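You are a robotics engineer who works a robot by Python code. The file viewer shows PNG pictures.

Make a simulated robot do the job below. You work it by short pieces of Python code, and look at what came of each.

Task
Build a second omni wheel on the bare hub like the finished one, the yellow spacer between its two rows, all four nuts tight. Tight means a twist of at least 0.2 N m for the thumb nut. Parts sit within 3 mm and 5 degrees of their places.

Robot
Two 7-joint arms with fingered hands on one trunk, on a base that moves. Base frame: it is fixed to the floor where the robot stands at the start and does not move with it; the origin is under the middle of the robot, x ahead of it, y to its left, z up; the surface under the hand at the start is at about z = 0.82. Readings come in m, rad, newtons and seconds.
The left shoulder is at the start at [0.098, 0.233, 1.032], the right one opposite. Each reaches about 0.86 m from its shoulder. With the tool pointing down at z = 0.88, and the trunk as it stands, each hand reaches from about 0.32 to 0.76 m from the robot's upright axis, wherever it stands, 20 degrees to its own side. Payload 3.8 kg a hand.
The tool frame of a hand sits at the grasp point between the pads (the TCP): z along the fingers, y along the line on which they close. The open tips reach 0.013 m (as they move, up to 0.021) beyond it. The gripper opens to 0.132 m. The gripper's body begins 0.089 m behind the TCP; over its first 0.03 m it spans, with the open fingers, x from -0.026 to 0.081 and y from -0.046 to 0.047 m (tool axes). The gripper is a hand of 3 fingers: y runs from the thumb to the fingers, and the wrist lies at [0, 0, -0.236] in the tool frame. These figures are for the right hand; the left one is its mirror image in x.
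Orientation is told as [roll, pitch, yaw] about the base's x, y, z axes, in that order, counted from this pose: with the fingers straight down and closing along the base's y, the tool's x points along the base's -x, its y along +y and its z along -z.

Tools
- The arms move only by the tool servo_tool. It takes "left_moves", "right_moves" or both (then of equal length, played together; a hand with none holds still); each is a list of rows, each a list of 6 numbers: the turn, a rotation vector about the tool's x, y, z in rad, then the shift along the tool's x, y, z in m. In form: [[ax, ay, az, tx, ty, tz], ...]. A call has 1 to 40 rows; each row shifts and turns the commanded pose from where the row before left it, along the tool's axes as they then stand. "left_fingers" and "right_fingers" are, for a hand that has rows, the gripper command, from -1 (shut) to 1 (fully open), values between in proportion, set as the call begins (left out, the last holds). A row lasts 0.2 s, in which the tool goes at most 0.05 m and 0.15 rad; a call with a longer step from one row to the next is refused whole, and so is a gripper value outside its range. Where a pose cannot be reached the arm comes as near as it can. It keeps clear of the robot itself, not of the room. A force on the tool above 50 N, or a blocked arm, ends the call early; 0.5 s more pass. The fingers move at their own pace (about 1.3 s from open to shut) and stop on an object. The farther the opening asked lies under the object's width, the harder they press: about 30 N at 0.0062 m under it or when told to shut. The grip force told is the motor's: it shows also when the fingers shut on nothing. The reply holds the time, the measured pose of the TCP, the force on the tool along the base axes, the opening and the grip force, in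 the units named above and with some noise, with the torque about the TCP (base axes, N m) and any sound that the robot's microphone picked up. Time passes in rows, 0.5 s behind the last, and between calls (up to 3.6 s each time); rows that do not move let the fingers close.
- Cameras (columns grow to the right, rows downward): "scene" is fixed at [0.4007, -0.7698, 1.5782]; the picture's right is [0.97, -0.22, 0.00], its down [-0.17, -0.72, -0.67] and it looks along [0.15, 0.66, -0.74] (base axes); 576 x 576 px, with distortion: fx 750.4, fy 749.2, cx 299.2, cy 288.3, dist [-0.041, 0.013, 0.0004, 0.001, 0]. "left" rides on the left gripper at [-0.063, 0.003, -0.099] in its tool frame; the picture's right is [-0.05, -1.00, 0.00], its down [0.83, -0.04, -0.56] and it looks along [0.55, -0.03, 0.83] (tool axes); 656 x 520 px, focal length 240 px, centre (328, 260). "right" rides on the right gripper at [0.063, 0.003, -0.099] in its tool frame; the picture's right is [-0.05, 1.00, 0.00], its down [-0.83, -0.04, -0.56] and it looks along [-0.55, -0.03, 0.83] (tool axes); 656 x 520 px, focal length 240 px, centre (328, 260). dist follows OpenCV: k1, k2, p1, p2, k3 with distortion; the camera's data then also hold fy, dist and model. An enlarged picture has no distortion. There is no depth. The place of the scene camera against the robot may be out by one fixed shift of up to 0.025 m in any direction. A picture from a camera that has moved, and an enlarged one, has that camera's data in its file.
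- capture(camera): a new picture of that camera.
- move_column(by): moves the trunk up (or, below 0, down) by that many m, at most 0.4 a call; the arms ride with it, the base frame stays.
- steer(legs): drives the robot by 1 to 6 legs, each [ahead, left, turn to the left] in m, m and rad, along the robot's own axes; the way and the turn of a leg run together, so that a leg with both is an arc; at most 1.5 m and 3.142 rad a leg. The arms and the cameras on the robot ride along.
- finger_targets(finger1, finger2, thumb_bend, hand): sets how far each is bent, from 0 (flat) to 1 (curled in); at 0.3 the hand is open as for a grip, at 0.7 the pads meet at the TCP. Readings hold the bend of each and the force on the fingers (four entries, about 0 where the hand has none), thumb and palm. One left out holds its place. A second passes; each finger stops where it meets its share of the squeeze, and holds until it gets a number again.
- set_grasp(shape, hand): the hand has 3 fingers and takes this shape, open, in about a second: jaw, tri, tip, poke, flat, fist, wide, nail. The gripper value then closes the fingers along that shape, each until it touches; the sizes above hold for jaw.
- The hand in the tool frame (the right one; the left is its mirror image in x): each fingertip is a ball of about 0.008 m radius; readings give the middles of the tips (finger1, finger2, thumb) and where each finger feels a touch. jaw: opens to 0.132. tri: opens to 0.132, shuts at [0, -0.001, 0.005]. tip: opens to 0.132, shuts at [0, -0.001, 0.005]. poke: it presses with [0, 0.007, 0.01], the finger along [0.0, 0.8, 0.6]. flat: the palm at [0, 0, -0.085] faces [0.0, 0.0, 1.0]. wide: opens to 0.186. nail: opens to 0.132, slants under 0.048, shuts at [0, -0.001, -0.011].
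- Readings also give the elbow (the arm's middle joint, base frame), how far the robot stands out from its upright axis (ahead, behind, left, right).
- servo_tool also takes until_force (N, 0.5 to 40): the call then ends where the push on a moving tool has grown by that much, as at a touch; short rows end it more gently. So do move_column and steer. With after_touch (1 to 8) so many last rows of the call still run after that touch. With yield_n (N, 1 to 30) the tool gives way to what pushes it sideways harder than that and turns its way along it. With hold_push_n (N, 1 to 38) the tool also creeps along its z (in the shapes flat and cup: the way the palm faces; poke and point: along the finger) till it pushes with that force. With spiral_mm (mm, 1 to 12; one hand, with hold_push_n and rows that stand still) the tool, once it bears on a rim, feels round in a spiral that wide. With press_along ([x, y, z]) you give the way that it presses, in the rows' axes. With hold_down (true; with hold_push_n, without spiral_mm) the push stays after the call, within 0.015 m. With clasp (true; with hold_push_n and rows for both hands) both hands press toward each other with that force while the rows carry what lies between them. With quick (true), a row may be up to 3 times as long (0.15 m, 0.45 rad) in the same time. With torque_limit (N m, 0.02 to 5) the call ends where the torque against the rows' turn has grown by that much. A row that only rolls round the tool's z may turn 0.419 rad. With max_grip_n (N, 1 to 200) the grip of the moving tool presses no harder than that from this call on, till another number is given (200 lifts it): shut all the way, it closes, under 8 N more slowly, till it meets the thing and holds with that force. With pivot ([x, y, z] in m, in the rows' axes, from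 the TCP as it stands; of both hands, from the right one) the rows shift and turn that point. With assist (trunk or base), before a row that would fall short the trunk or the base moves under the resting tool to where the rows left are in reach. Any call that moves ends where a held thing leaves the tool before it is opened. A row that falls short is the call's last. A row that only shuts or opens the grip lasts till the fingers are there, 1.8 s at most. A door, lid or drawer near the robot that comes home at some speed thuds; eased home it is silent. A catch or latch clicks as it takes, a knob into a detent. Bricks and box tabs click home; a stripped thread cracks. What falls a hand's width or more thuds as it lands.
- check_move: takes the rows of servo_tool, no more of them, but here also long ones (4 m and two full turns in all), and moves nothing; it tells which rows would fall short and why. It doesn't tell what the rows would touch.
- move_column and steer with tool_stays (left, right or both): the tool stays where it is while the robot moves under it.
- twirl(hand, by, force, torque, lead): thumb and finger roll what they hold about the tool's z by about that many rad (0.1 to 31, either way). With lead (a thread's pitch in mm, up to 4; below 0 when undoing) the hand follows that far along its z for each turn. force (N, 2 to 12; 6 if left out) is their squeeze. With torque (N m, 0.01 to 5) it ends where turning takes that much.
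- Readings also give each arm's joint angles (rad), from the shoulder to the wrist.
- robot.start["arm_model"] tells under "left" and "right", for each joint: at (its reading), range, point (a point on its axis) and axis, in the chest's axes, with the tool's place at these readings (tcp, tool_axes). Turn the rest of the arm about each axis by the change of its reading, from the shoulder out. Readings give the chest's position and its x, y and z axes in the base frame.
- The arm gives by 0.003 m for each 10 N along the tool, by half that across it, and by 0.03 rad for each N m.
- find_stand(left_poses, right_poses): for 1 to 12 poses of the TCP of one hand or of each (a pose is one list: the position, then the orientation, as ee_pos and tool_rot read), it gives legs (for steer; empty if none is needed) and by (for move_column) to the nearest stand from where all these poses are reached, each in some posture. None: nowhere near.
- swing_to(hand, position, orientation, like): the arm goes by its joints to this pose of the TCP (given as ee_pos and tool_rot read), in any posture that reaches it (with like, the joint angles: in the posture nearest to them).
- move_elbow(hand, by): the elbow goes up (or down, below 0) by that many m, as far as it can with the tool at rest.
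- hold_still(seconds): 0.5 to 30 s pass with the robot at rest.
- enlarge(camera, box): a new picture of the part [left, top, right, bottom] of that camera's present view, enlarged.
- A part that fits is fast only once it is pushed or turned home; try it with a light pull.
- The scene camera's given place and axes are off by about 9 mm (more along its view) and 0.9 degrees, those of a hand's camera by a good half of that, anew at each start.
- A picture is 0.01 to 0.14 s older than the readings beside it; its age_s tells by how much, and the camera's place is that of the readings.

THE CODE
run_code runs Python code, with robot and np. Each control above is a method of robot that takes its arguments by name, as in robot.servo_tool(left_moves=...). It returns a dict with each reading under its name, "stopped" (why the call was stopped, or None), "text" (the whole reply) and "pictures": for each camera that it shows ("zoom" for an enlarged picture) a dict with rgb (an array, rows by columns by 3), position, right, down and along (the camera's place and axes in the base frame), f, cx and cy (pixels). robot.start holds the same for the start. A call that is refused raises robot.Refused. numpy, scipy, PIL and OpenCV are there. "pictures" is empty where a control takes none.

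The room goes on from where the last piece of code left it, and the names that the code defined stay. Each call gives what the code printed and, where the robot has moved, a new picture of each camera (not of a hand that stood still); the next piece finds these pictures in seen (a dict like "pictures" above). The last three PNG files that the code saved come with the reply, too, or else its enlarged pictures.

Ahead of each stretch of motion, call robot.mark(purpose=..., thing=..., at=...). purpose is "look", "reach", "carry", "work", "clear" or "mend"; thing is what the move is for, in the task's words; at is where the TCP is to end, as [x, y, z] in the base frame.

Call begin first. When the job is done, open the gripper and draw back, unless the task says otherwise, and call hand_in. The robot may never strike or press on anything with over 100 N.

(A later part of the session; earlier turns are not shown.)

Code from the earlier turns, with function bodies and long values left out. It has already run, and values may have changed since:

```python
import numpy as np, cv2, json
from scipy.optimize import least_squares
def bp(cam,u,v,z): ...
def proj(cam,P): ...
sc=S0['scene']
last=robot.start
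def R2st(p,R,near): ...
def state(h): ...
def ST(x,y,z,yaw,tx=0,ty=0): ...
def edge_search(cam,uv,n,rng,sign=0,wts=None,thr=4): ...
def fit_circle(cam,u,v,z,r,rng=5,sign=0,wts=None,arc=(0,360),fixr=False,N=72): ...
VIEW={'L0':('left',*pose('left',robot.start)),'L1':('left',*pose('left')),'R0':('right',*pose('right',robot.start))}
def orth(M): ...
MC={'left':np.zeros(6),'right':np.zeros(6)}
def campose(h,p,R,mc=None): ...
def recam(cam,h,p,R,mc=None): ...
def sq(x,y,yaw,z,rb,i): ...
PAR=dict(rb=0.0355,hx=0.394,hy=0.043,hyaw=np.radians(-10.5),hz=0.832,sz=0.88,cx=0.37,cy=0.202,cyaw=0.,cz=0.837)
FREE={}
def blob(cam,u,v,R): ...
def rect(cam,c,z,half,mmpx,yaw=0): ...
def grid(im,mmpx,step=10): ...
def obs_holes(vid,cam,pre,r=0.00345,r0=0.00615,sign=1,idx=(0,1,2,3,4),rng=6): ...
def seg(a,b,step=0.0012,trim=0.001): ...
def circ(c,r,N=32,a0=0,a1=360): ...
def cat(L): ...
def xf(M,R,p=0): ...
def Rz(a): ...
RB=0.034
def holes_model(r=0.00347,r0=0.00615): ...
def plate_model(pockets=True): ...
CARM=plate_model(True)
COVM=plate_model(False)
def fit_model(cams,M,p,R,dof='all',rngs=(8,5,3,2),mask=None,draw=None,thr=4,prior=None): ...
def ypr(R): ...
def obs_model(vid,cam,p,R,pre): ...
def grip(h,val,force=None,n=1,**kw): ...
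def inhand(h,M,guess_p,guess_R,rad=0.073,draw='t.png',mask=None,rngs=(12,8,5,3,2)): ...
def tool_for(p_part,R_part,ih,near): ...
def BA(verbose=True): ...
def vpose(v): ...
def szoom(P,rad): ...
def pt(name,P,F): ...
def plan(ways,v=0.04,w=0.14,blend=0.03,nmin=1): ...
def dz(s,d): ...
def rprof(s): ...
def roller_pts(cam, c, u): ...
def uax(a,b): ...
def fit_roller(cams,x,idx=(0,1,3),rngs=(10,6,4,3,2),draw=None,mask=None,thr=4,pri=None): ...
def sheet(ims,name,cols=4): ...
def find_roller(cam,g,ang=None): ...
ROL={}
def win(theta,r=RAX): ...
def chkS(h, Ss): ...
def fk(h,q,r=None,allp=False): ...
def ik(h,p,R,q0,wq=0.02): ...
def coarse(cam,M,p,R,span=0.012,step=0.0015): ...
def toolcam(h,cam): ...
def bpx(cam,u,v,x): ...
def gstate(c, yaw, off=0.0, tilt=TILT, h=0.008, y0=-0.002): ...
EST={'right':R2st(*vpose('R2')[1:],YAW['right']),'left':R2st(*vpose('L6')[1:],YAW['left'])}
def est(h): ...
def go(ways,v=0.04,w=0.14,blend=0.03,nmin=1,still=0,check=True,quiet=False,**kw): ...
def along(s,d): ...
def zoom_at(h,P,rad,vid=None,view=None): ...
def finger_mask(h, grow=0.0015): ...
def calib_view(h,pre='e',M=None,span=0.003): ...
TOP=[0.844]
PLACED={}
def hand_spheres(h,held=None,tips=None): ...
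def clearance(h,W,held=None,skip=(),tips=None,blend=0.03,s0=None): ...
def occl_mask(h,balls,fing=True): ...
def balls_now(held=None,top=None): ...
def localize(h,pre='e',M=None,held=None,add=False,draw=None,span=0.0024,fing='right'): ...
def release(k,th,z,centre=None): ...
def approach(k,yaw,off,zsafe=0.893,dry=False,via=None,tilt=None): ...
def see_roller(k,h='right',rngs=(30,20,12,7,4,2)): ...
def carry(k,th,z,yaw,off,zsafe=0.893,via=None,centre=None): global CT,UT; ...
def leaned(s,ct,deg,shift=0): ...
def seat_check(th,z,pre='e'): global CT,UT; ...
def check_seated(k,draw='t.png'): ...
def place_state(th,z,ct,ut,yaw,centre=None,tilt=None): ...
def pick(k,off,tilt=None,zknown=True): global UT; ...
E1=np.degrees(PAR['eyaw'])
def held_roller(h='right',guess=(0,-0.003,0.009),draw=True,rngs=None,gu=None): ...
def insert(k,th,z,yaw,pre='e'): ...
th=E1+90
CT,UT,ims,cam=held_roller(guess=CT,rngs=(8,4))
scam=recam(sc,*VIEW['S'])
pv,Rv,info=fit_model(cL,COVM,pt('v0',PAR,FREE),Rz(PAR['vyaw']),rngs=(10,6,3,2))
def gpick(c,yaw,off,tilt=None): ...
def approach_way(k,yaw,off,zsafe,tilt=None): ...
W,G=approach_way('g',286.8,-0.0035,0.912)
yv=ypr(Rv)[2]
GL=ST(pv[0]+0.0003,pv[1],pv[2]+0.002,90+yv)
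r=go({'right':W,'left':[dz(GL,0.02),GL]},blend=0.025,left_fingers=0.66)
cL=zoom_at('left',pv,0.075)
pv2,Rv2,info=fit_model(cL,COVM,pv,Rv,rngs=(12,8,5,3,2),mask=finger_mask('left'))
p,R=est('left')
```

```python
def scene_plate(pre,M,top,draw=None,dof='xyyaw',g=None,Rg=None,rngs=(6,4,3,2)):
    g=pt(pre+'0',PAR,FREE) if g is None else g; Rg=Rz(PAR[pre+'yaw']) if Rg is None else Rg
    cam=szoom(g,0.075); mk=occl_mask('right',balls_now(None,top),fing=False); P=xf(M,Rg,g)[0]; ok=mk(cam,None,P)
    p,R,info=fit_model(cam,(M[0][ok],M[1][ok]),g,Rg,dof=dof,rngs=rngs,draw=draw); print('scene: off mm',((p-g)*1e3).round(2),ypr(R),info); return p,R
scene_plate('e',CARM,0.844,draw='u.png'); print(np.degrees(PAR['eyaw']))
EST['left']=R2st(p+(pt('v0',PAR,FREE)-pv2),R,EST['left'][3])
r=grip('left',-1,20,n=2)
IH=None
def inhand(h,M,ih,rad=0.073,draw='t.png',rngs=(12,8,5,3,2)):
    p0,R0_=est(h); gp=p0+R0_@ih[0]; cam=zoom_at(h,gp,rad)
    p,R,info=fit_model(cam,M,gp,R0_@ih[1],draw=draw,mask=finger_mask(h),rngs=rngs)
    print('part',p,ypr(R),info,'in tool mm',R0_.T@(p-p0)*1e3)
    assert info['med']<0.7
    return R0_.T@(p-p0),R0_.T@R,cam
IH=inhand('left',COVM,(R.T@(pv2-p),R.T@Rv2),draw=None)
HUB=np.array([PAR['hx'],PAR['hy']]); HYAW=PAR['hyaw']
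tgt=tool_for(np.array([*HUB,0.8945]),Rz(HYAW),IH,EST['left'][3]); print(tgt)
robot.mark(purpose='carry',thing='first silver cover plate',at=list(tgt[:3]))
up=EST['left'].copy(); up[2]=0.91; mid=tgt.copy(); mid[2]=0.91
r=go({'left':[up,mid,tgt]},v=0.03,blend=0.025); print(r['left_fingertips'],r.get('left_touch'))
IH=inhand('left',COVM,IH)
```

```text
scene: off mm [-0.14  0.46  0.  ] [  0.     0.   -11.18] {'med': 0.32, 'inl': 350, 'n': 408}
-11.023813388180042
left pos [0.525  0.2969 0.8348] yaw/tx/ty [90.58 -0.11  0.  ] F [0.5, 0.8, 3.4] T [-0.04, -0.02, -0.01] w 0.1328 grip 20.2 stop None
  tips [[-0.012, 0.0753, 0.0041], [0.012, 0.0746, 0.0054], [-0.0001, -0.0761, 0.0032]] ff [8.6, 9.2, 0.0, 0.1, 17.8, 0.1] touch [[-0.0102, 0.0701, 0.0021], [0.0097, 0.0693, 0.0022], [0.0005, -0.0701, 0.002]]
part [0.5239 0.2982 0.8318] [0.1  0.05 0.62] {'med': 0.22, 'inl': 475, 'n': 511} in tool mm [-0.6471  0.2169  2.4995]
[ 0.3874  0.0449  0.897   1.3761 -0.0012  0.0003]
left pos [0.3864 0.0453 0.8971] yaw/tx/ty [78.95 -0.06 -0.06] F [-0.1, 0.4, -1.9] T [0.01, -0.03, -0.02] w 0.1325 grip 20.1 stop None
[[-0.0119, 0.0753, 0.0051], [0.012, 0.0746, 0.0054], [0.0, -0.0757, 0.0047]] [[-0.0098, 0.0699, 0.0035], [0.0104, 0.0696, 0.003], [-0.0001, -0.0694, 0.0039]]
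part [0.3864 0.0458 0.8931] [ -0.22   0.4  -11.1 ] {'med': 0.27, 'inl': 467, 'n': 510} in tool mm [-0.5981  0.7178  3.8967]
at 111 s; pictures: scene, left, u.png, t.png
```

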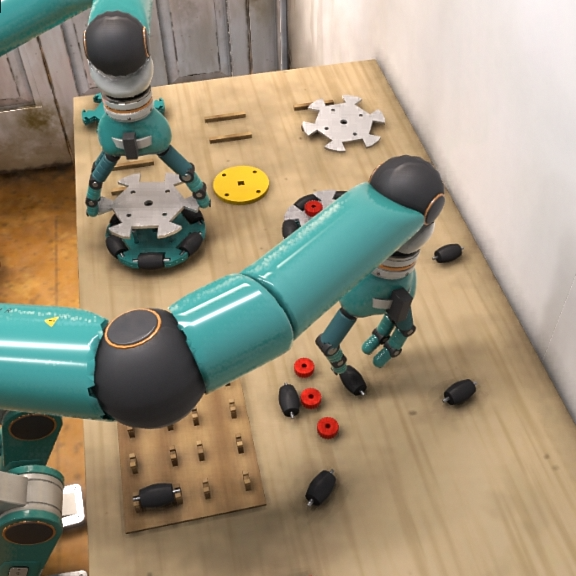

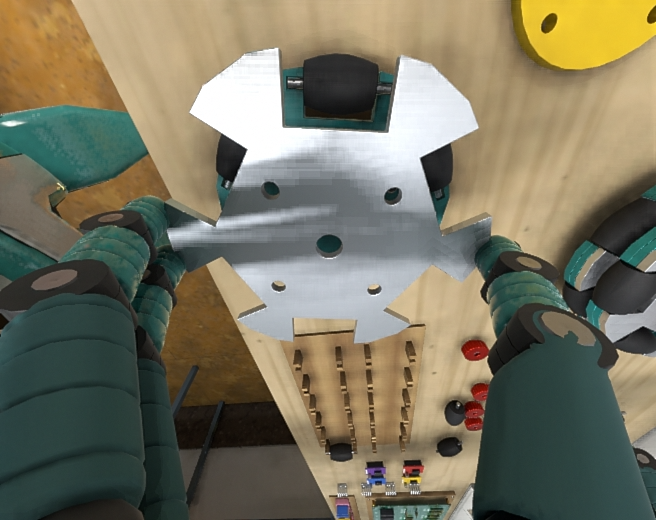

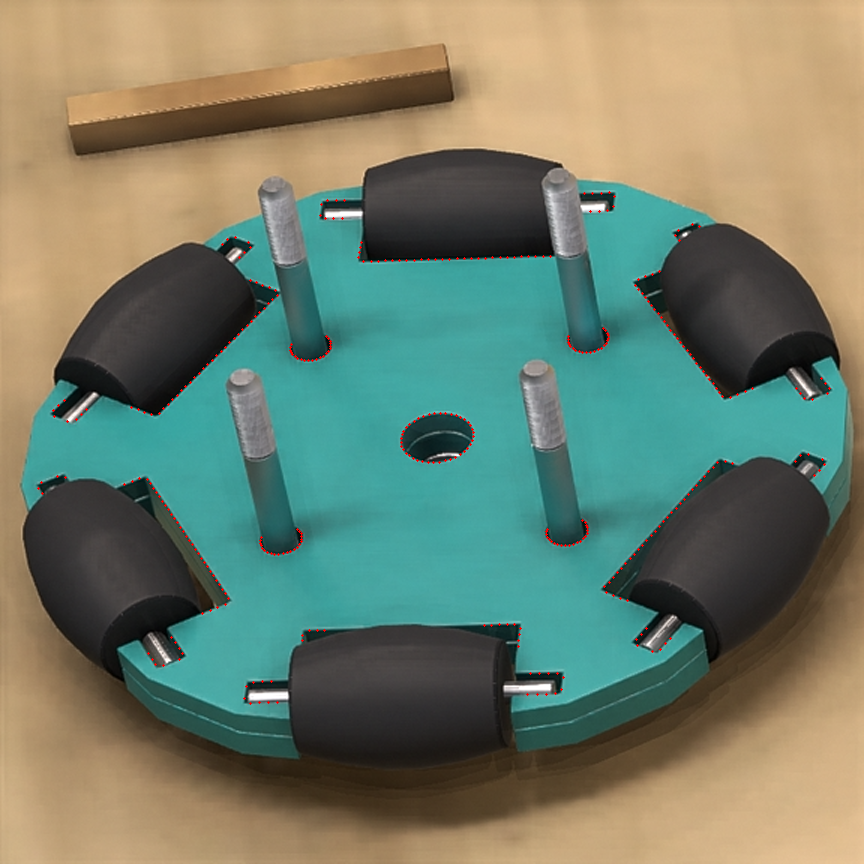

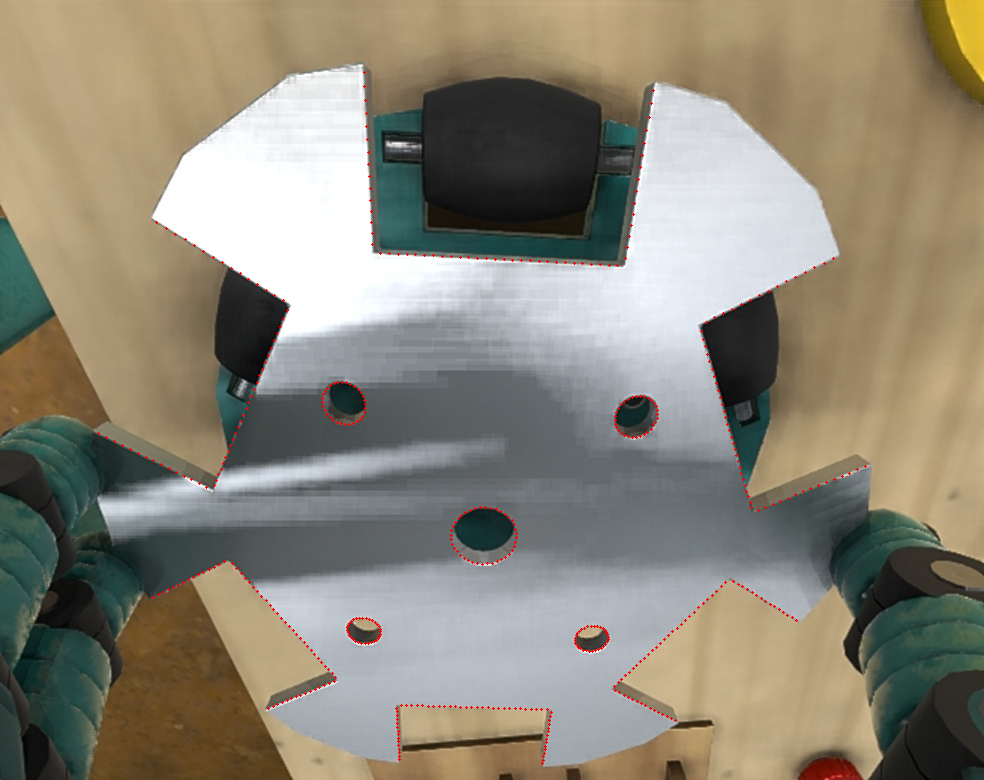

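```python
def joint_fix(h,items,rngs=(10,7,4,3,2),prior=0.002,draw=None):
    # items: (cam, P, T, sign): sign +1 = part held by the hand seen by a fixed camera, -1 = fixed part seen by this hand's camera
    c0=est(h)[0]; d=np.zeros(4)
    def mv(P,sg,d):
        return (P-c0)@Rz(d[3]).T+c0+d[:3] if sg>0 else (P-c0-d[:3])@Rz(d[3])+c0
    for rg in rngs:
        D=[]
        for cam,P,T,sg in items:
            Q=mv(P,sg,d); uv=proj(cam,Q); tg=proj(cam,Q+T*1e-4)-uv; n=np.c_[tg[:,1],-tg[:,0]]; n/=np.linalg.norm(n,axis=1)[:,None]+1e-12
            q,ok,b=edge_search(cam,uv,n,rg); D.append((cam,P[ok],q[ok],n[ok],sg))
        parts=lambda x:[((proj(cam,mv(P,sg,x))-q)*n).sum(1) for cam,P,q,n,sg in D]
        s=least_squares(lambda x:np.concatenate(parts(x)+[x[:3]/prior,[x[3]/0.003]]),d,loss='cauchy',f_scale=max(0.5,rg/4),x_scale=[1e-3]*3+[1e-2]); d=s.x
    print('hand off by mm',(d[:3]*1e3).round(2),'yaw',round(np.degrees(d[3]),2),[(len(e),round(float(np.median(np.abs(e))),2)) for e in parts(d) if len(e)])
    if draw:
        ims=[]
        for cam,P,T,sg in items:
            im=cam['rgb'].copy()
            for u,v in proj(cam,mv(P,sg,d)):
                if abs(u)<5e3 and abs(v)<5e3: cv2.circle(im,(int(round(u)),int(round(v))),1,(255,0,0),-1)
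            ims.append(cv2.copyMakeBorder(im,0,576-im.shape[0],0,656-im.shape[1],0))
        sheet(ims,draw,2)
    p,R=est(h); EST[h]=R2st(p+d[:3],Rz(d[3])@R,EST[h][3]); return d
def visible(cam,P,pp,Rp,rad=0.072,windows=True,th=0.006):
    # points not hidden by the held plate
    o=cam['position']; ok=np.ones(len(P),bool)
    for dzz in (0,-th):
        q0=Rp.T@(o-pp); Q=(P-pp)@Rp; t=(dzz-q0[2])/(Q[:,2]-q0[2]); X=q0+(Q-q0)*t[:,None]
        hit=(np.hypot(X[:,0],X[:,1])<rad)&(t>0)&(t<1)
        if windows:
            for k in range(6):
                Y=X@Rz(np.radians(30+60*k)); hit&=~((Y[:,0]>0.047)&(np.abs(Y[:,1])<0.017))
        ok&=~hit
    return ok
SPM=cat([holes_model(0.0035,0),circ((0,0,0),0.043,120)])
def static_item(h,M,g,Rg,rad,held_pose,top=None,**kw):
    cam=zoom_at(h,g,rad); P,T=xf(M,Rg,g); ok=occl_mask(h,balls_now(None,top) if top else [])(cam,None,P)&visible(cam,P,*held_pose,**kw)
    return (cam,P[ok],T[ok],-1)
p,R=est('left'); hp=(p+R@IH[0],R@IH[1])
it=[(szoom(hp[0],0.075),*xf(COVM,hp[1],hp[0]),1),
    static_item('left',holes_model(0.0035,0),pt('p0',PAR,FREE),Rz(PAR['pyaw']),0.04,hp),
    static_item('left',CARM,pt('e0',PAR,FREE),Rz(PAR['eyaw']),0.07,hp,top=0.844)]
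d=joint_fix('left',it,draw='t.png')
p,R=est('left'); print('cover vs hub mm',((p+R@IH[0])[:2]-HUB)*1e3,(p+R@IH[0])[2],ypr(R@IH[1]),np.degrees(HYAW))
```

```text
hand off by mm [-1.44  0.43  0.46] yaw -0.08 [(507, 0.47), (47, 0.49), (59, 1.95)]
cover vs hub mm [-2.3543  0.6254] 0.8936005154187159 [ -0.22   0.4  -11.18] -11.168594795344568
at 111 s; pictures: t.png
```

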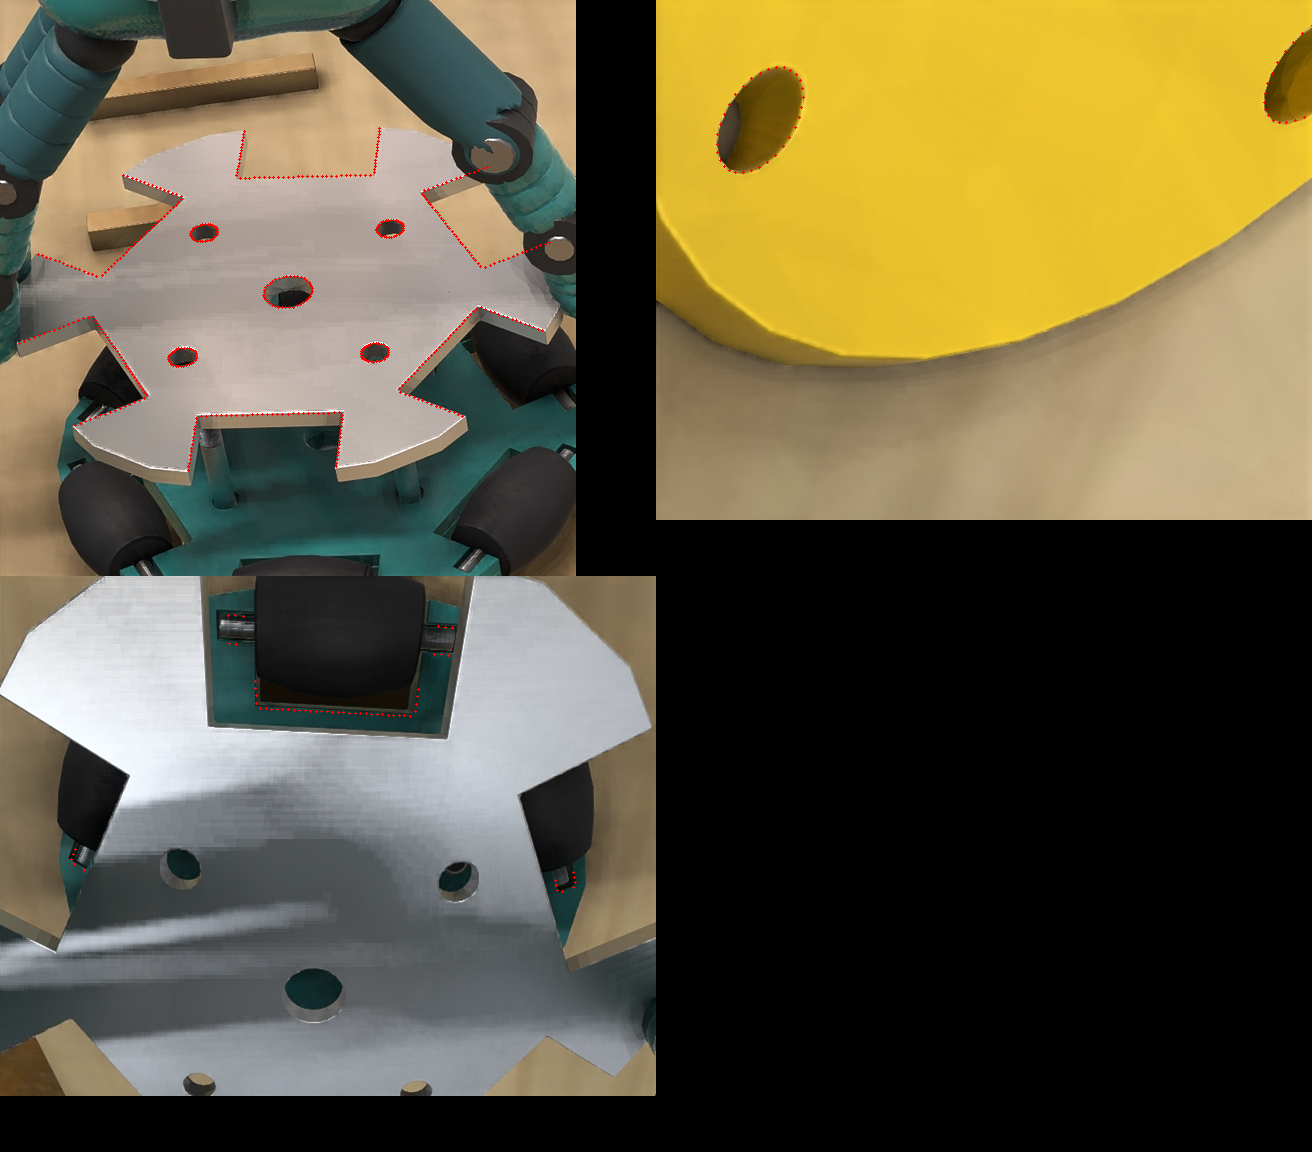

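```python
def lower(h,ih,ztop,thick,yaw,name,force=6):
    t1=tool_for(np.array([*HUB,PAR['sz']+thick+0.003]),Rz(yaw),ih,EST[h][3]); t2=tool_for(np.array([*HUB,ztop-0.002]),Rz(yaw),ih,EST[h][3])
    robot.mark(purpose='carry',thing=name,at=list(dz(t2,0.002)[:3]))
    r=go({h:[t1,t2]},v=0.004,w=0.02,blend=0.001,until_force=force)
    p,R=est(h); print('part top now',(p+R@ih[0]),'want',ztop,r[h+'_fingertips'],r.get(h+'_touch'))
lower('left',IH,0.849,0.005,HYAW,'first silver cover plate')
IH=inhand('left',COVM,IH)
```

```text
left pos [0.3871 0.0447 0.8613] yaw/tx/ty [78.84  1.38  0.23] F [-5.2, 2.1, 7.7] T [-0.11, -0.53, 0.0] w 0.1297 grip 20.0 stop stopped in row 14 (left hand): the force on the tool changed by as much as was asked; the commanded pose now lies on the row's line, as far along as the tool got
part top now [0.3871 0.0455 0.8574] want 0.849 [[-0.0121, 0.07, 0.0077], [0.0119, 0.0682, 0.0067], [-0.0008, -0.0662, 0.0071]] [[-0.01, 0.0665, 0.0061], [0.0105, 0.0653, 0.0065], [-0.0002, -0.0683, 0.0142]]
part [0.391  0.0455 0.8511] [ -0.05   2.23 -10.78] {'med': 0.25, 'inl': 431, 'n': 481} in tool mm [-1.3392 -2.9495 10.2661]
at 114 s; pictures: scene, left, t.png
```

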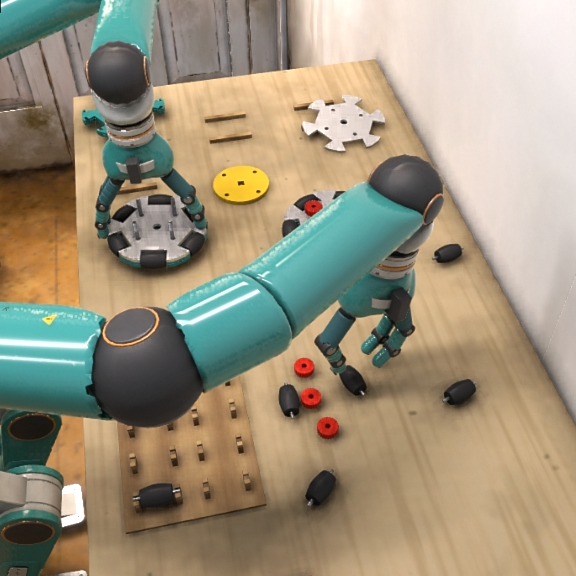

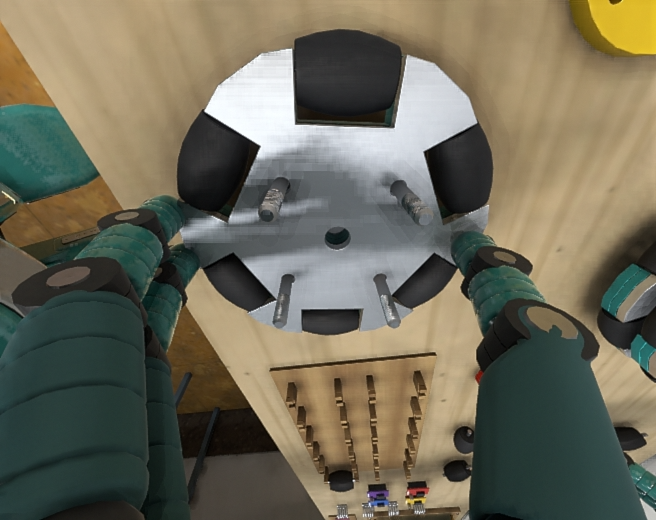

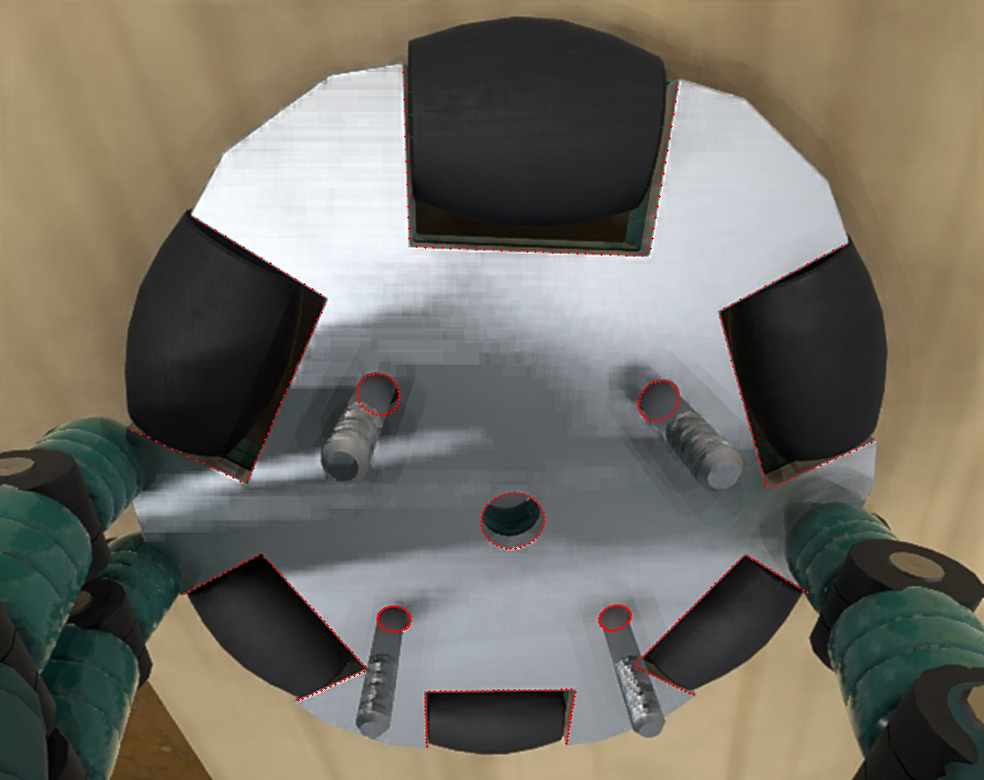

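```python
robot.mark(purpose='clear',thing='first silver cover plate',at=list(EST['left'][:3]))
r=grip('left',0.66,n=2)
EST['left']=state('left')
g=np.array([*HUB,0.849])
cL=zoom_at('left',g,0.075); p,R,info=fit_model(cL,COVM,coarse(cL,COVM,g,Rz(HYAW),0.005,0.001),Rz(HYAW),mask=finger_mask('left')); print('hand',p,ypr(R),info)
cS=szoom(g,0.075); g2=coarse(cS,COVM,g,Rz(HYAW),0.005,0.001)
p,R,info=fit_model(cS,COVM,g2,Rz(HYAW),dof='xyyaw',draw='t.png'); print('scene',p,ypr(R),info,HUB)
```

```text
left pos [0.387  0.0429 0.8589] yaw/tx/ty [78.84  1.38  0.23] F [-0.1, 0.1, 0.3] T [0.0, 0.0, 0.01] w 0.1536 grip 0.0 stop None
  tips [[-0.0122, 0.085, -0.0013], [0.0119, 0.0847, -0.0003], [0.0001, -0.086, -0.0023]] ff [0.0, 0.0, 0.0, 0.0, 0.0, 0.0] touch None
hand [0.3907 0.0437 0.8511] [  3.27   1.5  -11.87] {'med': 1.21, 'inl': 66, 'n': 164}
scene [0.391  0.0437 0.849 ] [  0.     0.   -10.14] {'med': 0.6, 'inl': 76, 'n': 139} [0.3874 0.0456]
at 116 s; pictures: scene, left, t.png
```

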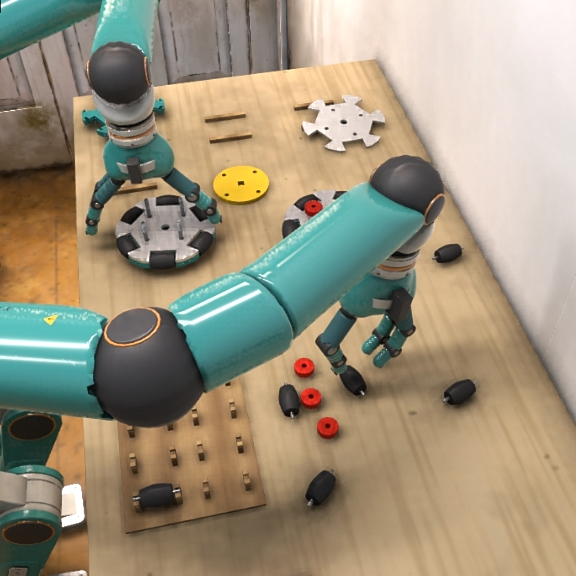

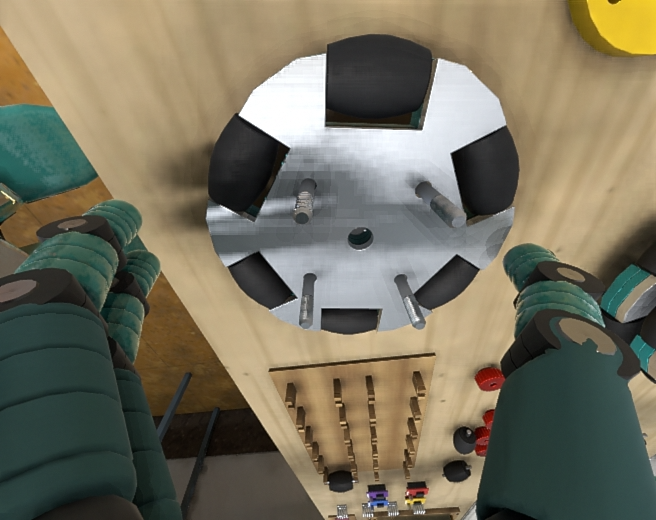

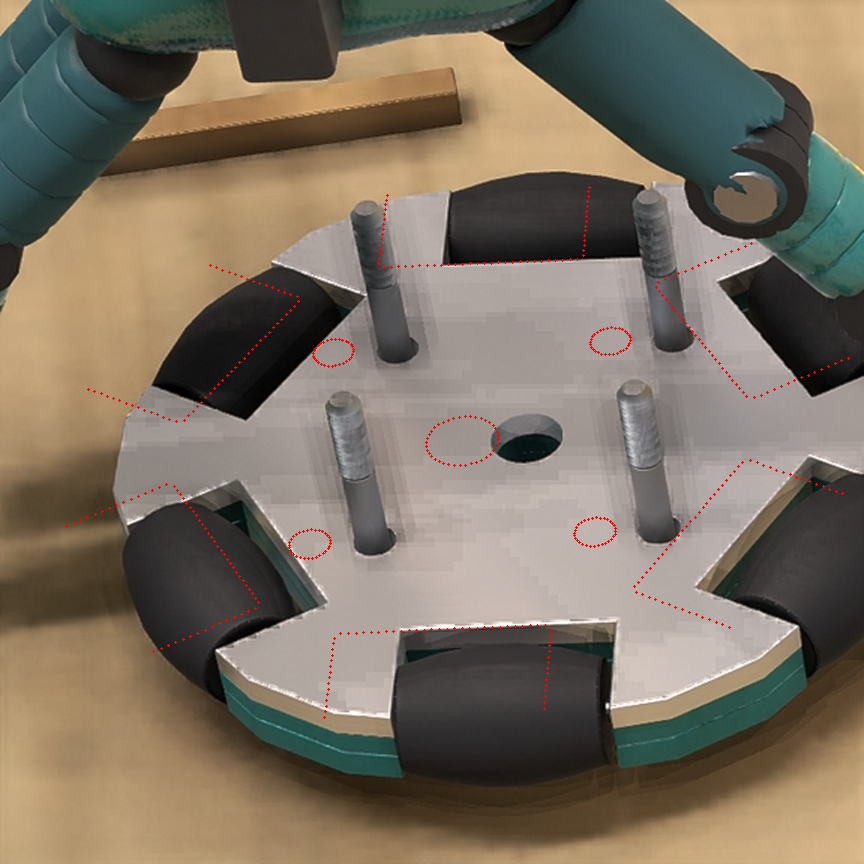

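```python
PAR0=dict(PAR)
g=np.array([HUB[0]+0.014,HUB[1]-0.003,0.849])
cS=szoom(g,0.075); PAR['hx'],PAR['hy']=g[:2]
p,R,info=fit_model(cS,COVM,coarse(cS,COVM,g,Rz(HYAW),0.003,0.0007),Rz(HYAW),dof='xyyaw'); print('scene',p,ypr(R),info)
p6,R6,info=fit_model(cS,COVM,p,R,rngs=(3,2)); print('scene 6dof',p6,ypr(R6),info)
PAR.update(fx=p[0],fy=p[1],fz=0.849,fyaw=np.radians(ypr(R)[2]))
cL=zoom_at('left',p,0.075); pl,Rl,info=fit_model(cL,COVM,coarse(cL,COVM,p,R,0.003,0.0007),R,mask=finger_mask('left')); print('hand',pl,ypr(Rl),info)
TIPM=cat([circ(sq(0,0,0,0,RB,i),0.002,24) for i in (1,2,3,4)])
it=[static_item('left',holes_model(0.0035,0),pt('p0',PAR,FREE),Rz(PAR['pyaw']),0.04,(np.array([0,0,0.]),np.eye(3))),(cL,*xf(COVM,R,p),-1)]
def move_hub(p,yaw):
    global HUB,HYAW
    d=np.array(p[:2])-HUB
    for k in PLACED: PLACED[k][:2]+=d
    PAR.update(hx=p[0],hy=p[1],hyaw=yaw); HUB=np.array(p[:2]); HYAW=yaw
EST['left']=R2st(est('left')[0]+(p-pl),est('left')[1],EST['left'][3])
cL=zoom_at('left',[*p[:2],0.881],0.04); cS=szoom([*p[:2],0.875],0.04)
for c in (cS,cL,[cS,cL]):
    ps,Rs,info=fit_model(c,TIPM,[*p[:2],PAR['sz']],R,dof='xyyaw',rngs=(6,4,3,2),draw='t.png'); print('studs',ps,ypr(Rs),info)
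```

```text
scene [0.4018 0.0418 0.849 ] [  0.     0.   -10.32] {'med': 0.31, 'inl': 437, 'n': 479}
scene 6dof [0.4018 0.0436 0.8474] [  0.04  -0.13 -10.36] {'med': 0.21, 'inl': 443, 'n': 477}
hand [0.4013 0.041  0.8476] [ -0.05  -0.03 -10.3 ] {'med': 0.2, 'inl': 444, 'n': 492}
studs [0.4014 0.0423 0.8811] [  0.     0.   -10.29] {'med': 0.25, 'inl': 82, 'n': 91}
studs [0.4015 0.0422 0.8811] [  0.    0.  -10.3] {'med': 0.63, 'inl': 59, 'n': 91}
Traceback (most recent call last):
  File "code64", line 19, in <module>
    ps,Rs,info=fit_model(c,TIPM,[*p[:2],PAR['sz']],R,dof='xyyaw',rngs=(6,4,3,2),draw='t.png'); print('studs',ps,ypr(Rs),info)
               ~~~~~~~~~^^^^^^^^^^^^^^^^^^^^^^^^^^^^^^^^^^^^^^^^^^^^^^^^^^^^^^^^^^^^^^^^^^^^^
  File "code16", line 56, in fit_model
    Image.fromarray(np.concatenate(ims,1)).save(draw)
                    ~~~~~~~~~~~~~~^^^^^^^
ValueError: all the input array dimensions except for the concatenation axis must match exactly, but along dimension 0, the array at index 0 has size 864 and the array at index 1 has size 780
at 116 s; pictures: t.png
```

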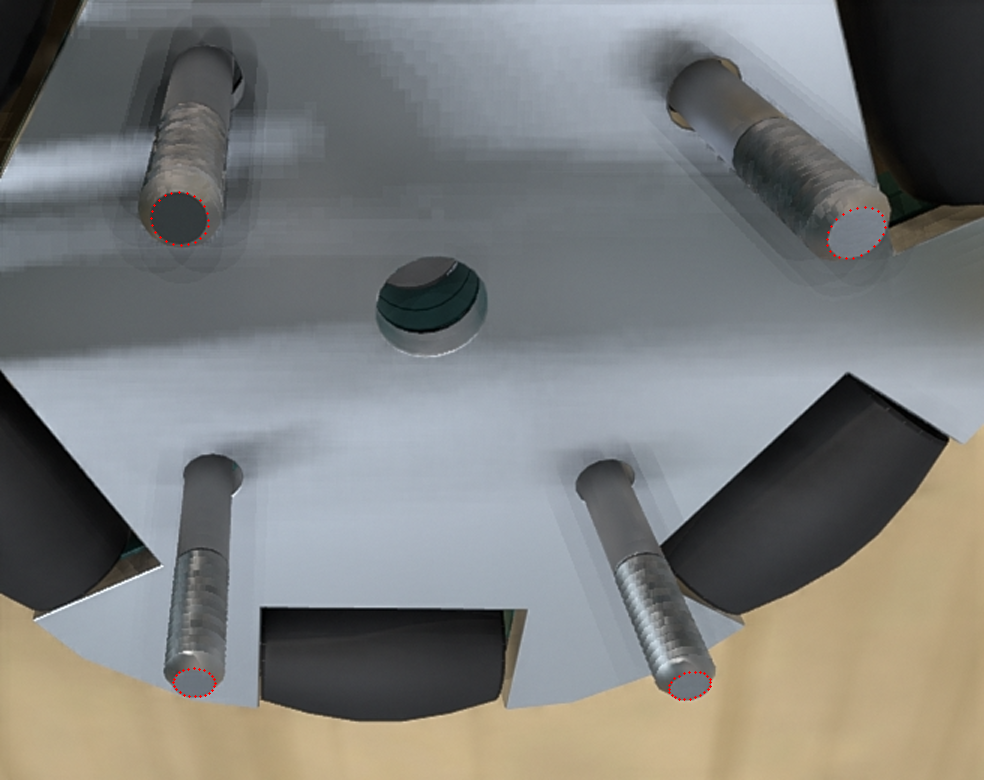

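```python
move_hub(np.array([0.40145,0.04225]),np.radians(-10.3)); TOP[0]=0.849
ps=pt('p0',PAR,FREE); yawp=np.degrees(HYAW)+90+(np.degrees(PAR['pyaw'])-np.degrees(HYAW))
GL=ST(ps[0],ps[1],0.841,yawp)
robot.mark(purpose='reach',thing='yellow spacer',at=list(GL[:3]))
s0=EST['left']
r=go({'left':[ST(s0[0],s0[1],0.912,80),ST(ps[0],ps[1],0.912,yawp),ST(ps[0],ps[1],0.888,yawp)]},blend=0.025)
cL=zoom_at('left',ps,0.046); f=fit_circle(cL,*proj(cL,[ps])[0],ps[2],0.043,rng=12,wts=[0.5,0.5,-1],sign=-1); print(f)
SPM=cat([holes_model(0.0035,0),circ((0,0,0),float(f['r']),120)])
p,R,info=fit_model(cL,SPM,f['c'],Rz(PAR['pyaw']),dof='xyzyaw',draw='t.png',mask=finger_mask('left')); print(p,ps,ypr(R),info)
```

```text
left pos [0.5284 0.1365 0.8823] yaw/tx/ty [85.03 -0.97 -0.74] F [-0.2, 0.1, -0.7] T [0.0, 0.01, -0.01] w 0.1536 grip 0.1 stop None
{'c': array([0.5256, 0.1364, 0.8282]), 'r': np.float64(0.04267936019029359), 'uv': array([322.8148, 304.5487]), 'res': 0.06146217953870159, 'n': 72}
[0.5255 0.1362 0.8279] [0.5263 0.1363 0.8282] [ 0.    0.   -4.58] {'med': 0.36, 'inl': 208, 'n': 248}
at 118 s; pictures: scene, left, t.png
```

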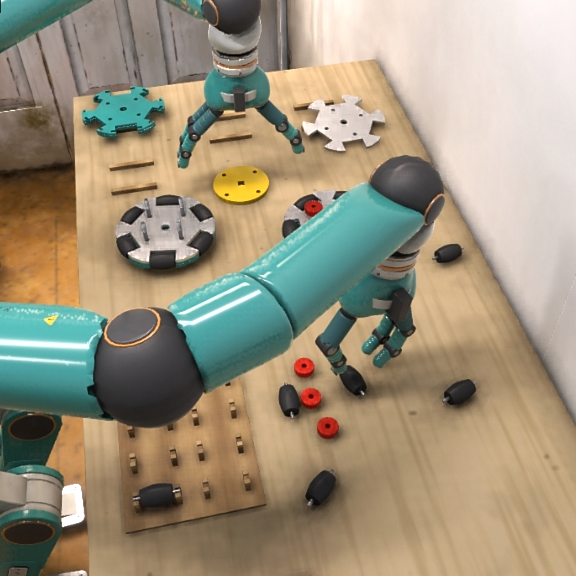

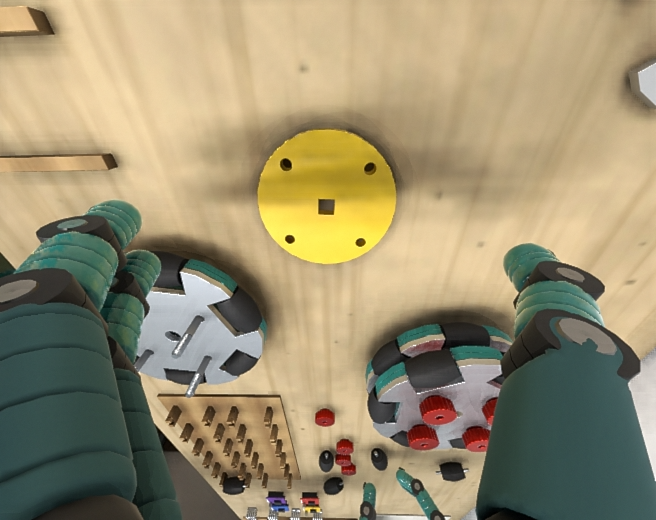

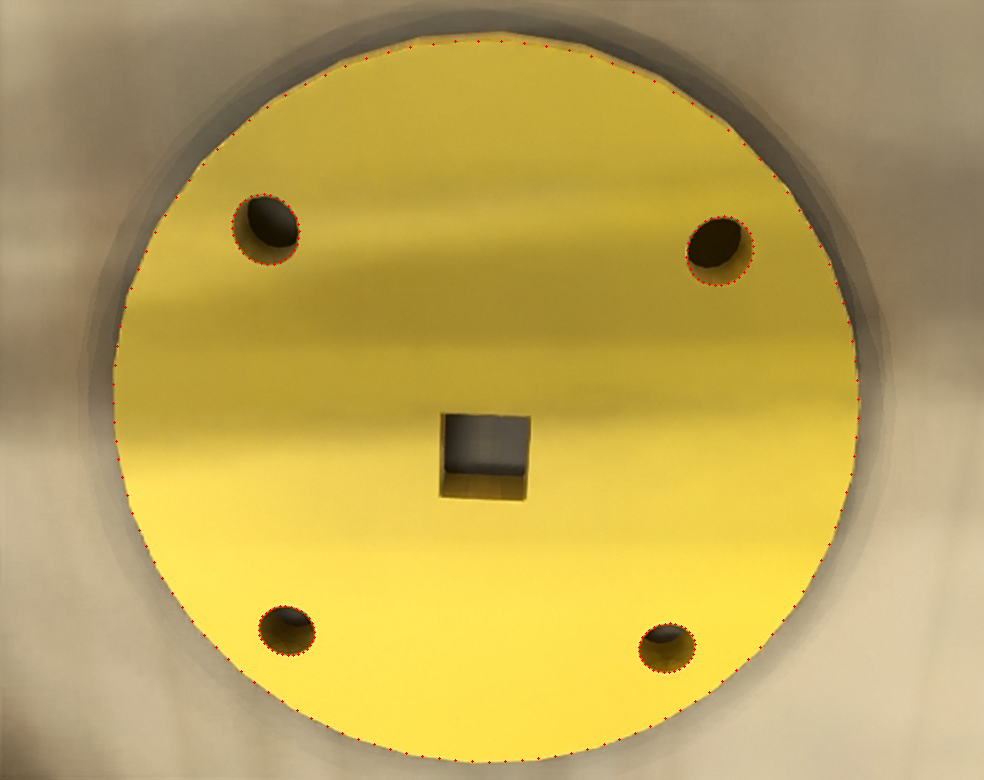

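```python
pT,RT=est('left'); EST['left']=R2st(pT+(ps-p),RT,EST['left'][3])
GL=ST(ps[0]+0.0003,ps[1],0.838,yawp)
r=go({'left':[dz(GL,0.024),dz(GL,0.011)]},v=0.015,blend=0.01,left_fingers=0.06); print(r['left_fingertips'])
r=go({'left':[GL]},v=0.003,until_force=2.5); print(r['left_fingertips'],r.get('left_touch'),r['left_finger forces'])
cL=zoom_at('left',ps,0.046); p,R,info=fit_model(cL,SPM,ps,Rz(PAR['pyaw']),rngs=(14,9,5,3,2),mask=finger_mask('left'))
pT,RT=est('left'); print('spacer in tool mm',RT.T@(p-pT)*1e3,ypr(R),info)
```

```text
left pos [0.5244 0.1383 0.8487] yaw/tx/ty [85.66 -0.52 -0.06] F [0.2, 0.2, 1.0] T [-0.01, 0.03, 0.02] w 0.0993 grip 0.0 stop None
[[-0.0124, 0.0559, 0.0053], [0.0122, 0.0558, 0.0049], [-0.0004, -0.06, 0.0045]]
left pos [0.5255 0.1362 0.8371] yaw/tx/ty [85.66 -0.    0.06] F [0.6, 0.5, -0.5] T [0.01, -0.01, 0.0] w 0.0987 grip 0.0 stop None
[[-0.0122, 0.057, 0.0058], [0.0129, 0.058, 0.0047], [-0.0002, -0.0573, 0.0041]] None [0.0, 0.0, 0.1, 0.1, 0.0, 0.0]
spacer in tool mm [-0.964   0.4843 10.1614] [ 0.13  0.06 -4.6 ] {'med': 0.33, 'inl': 200, 'n': 248}
at 121 s; pictures: scene, left, 343_zoom.png
```

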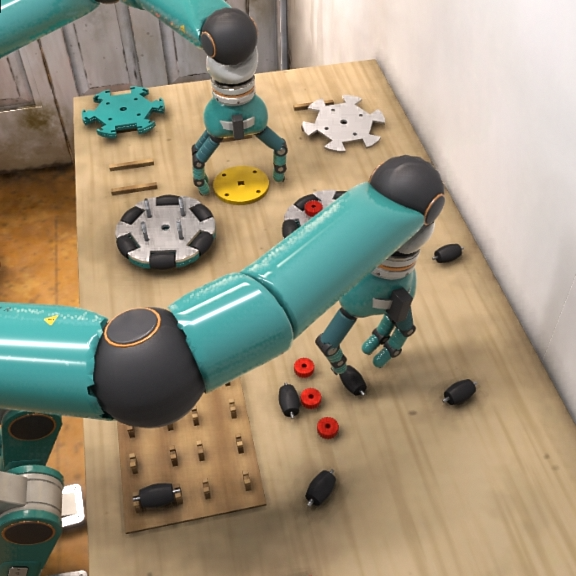

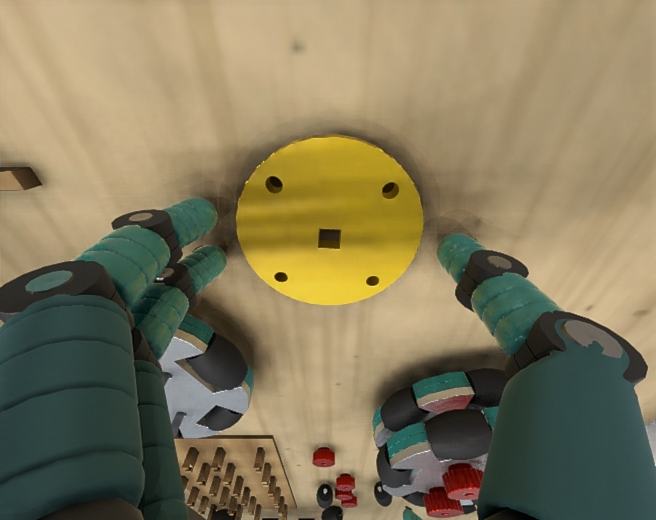

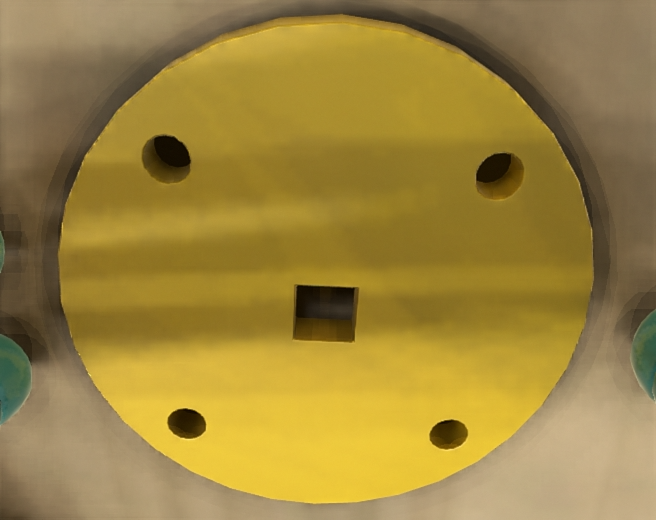

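```python
EST['left']=R2st(pT+(ps-p),RT,EST['left'][3])
GL=ST(ps[0]+0.0002,ps[1],0.830,yawp)
r=go({'left':[GL]},v=0.002,until_force=2.5); print(r['left_fingertips'],r.get('left_touch'),r['left_finger forces'])
r=grip('left',-1,12,n=4,hold_push_n=3)
EST['left']=state('left')
cL=zoom_at('left',ps,0.046); p,R,info=fit_model(cL,SPM,ps,Rz(PAR['pyaw']),rngs=(20,14,9,5,3,2),mask=finger_mask('left'),draw='t.png')
pT,RT=est('left'); print('spacer in tool mm',RT.T@(p-pT)*1e3,p,ypr(R),info)
```

```text
left pos [0.5282 0.1359 0.8333] yaw/tx/ty [85.66 -0.    0.06] F [0.2, 1.2, -0.3] T [-0.01, 0.03, -0.01] w 0.0987 grip 0.1 stop stopped in row 5 (left hand): the force on the tool changed by as much as was asked; the commanded pose now lies on the row's line, as far along as the tool got
[[-0.0121, 0.0566, 0.0058], [0.0129, 0.058, 0.0047], [-0.0002, -0.0573, 0.0041]] None [0.3, 0.0, 0.0, 0.0, 0.1, 0.0]
left pos [0.5263 0.1351 0.835 ] yaw/tx/ty [85.54  0.29  0.06] F [-1.0, 0.2, 2.7] T [-0.02, -0.13, 0.01] w 0.0762 grip 11.7 stop None
  tips [[-0.0119, 0.0455, 0.0048], [0.0124, 0.0451, 0.0052], [0.0001, -0.0498, 0.0042]] ff [5.7, 5.8, 0.0, 0.1, 11.1, 0.0] touch [[-0.01, 0.0403, 0.0059], [0.0099, 0.0398, 0.0055], [-0.0007, -0.0442, 0.0073]]
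spacer in tool mm [-1.6383 -1.043   7.0181] [0.5275 0.1366 0.828 ] [ 0.21  0.31 -4.6 ] {'med': 0.32, 'inl': 186, 'n': 226}
at 125 s; pictures: scene, left, t.png
```

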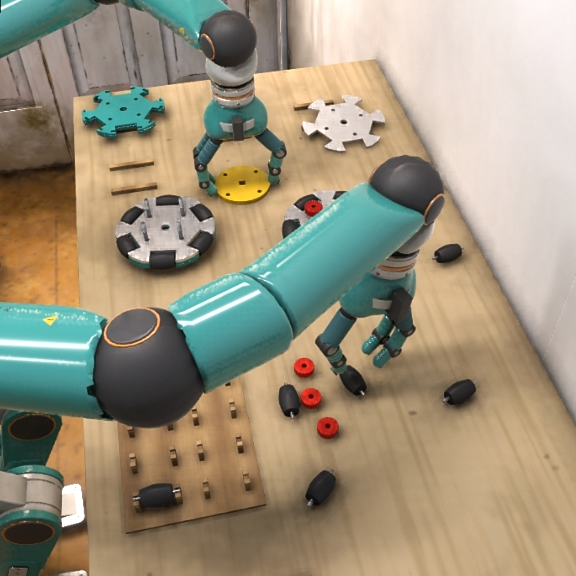

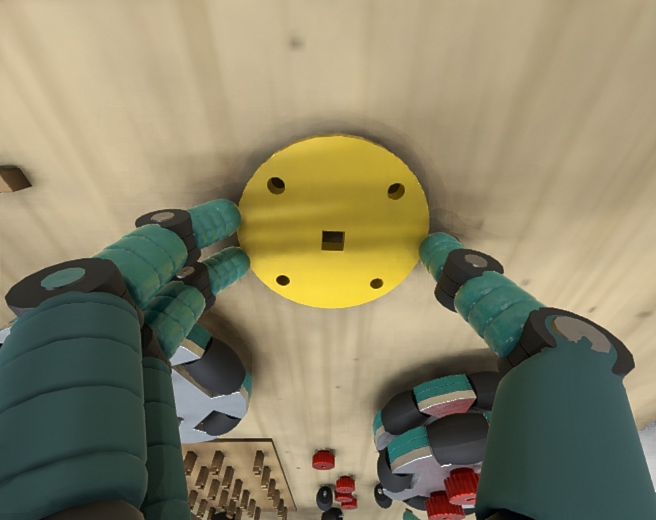

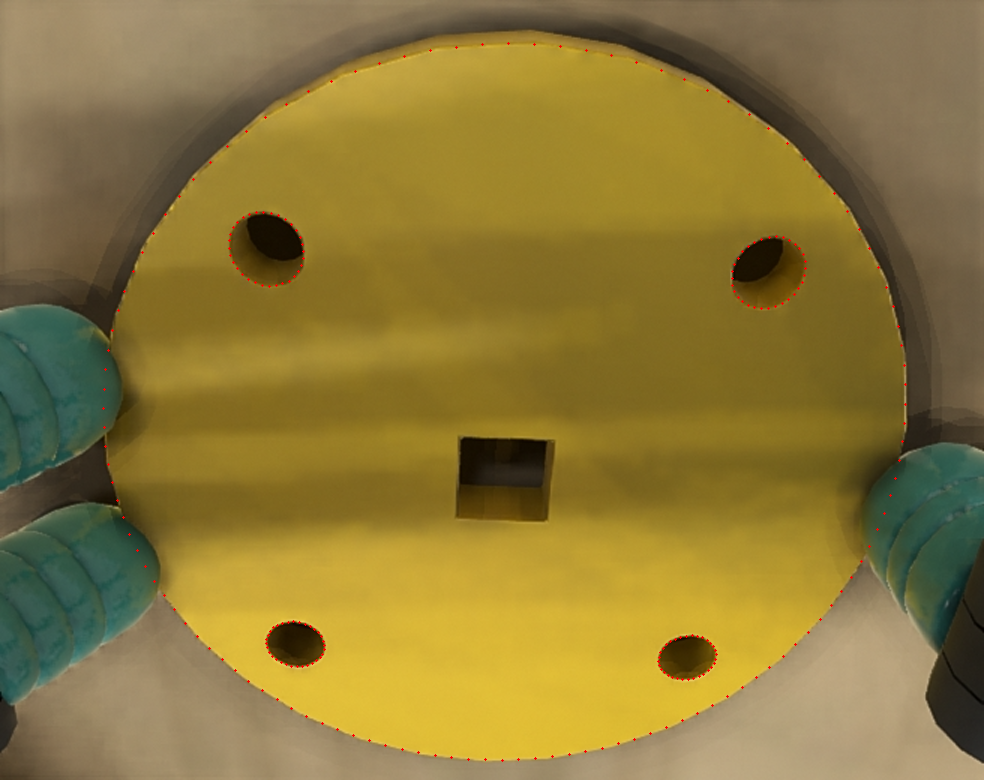

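```python
robot.mark(purpose='mend',thing='yellow spacer',at=[float(p[0]),float(p[1]),0.831])
s_=EST['left'].copy(); s_[:2]=p[:2]+np.array([-0.0005,0]); s_[2]=p[2]+0.0022; s_[3:]=[np.radians(yawp),0,0]
r=go({'left':[s_]},v=0.002,left_fingers=-0.02,still=1); print(r['left_fingertips'],r.get('left_touch'),r['left_finger forces'])
r=grip('left',-1,12,n=3)
EST['left']=state('left')
cL=zoom_at('left',p,0.046); p,R,info=fit_model(cL,SPM,p,Rz(PAR['pyaw']),rngs=(20,14,9,5,3,2),mask=finger_mask('left'),draw='t.png')
pT,RT=est('left'); print('spacer in tool mm',RT.T@(p-pT)*1e3,p,ypr(R),info)
```

```text
left pos [0.525  0.1344 0.8323] yaw/tx/ty [85.6  -0.29  0.11] F [1.1, -0.5, 10.5] T [0.0, 0.36, 0.03] w 0.0845 grip 0.3 stop None
[[-0.0119, 0.0507, 0.0053], [0.012, 0.0512, 0.0047], [-0.0004, -0.0521, 0.0038]] [[-0.0119, 0.0545, 0.0139], [0.011, 0.053, 0.0137], [-0.0006, -0.0571, 0.0129]] [4.7, 4.1, 0.0, 0.0, 1.3, 0.0]
left pos [0.5249 0.1358 0.8347] yaw/tx/ty [85.48 -0.46  0.11] F [-2.2, -1.2, 9.5] T [0.05, 0.31, 0.02] w 0.0808 grip 12.0 stop None
  tips [[-0.0117, 0.0503, 0.0052], [0.0122, 0.0492, 0.0045], [0.0005, -0.0464, 0.0041]] ff [8.4, 7.3, 0.0, 0.0, 10.3, 0.0] touch [[-0.0111, 0.0485, 0.0106], [0.0094, 0.0466, 0.0092], [-0.0011, -0.0435, 0.0072]]
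spacer in tool mm [-2.4421 -1.1777  4.4016] [0.5262 0.1381 0.8303] [  1.17   6.95 -10.59] {'med': 1.03, 'inl': 68, 'n': 151}
at 129 s; pictures: scene, left, t.png
```

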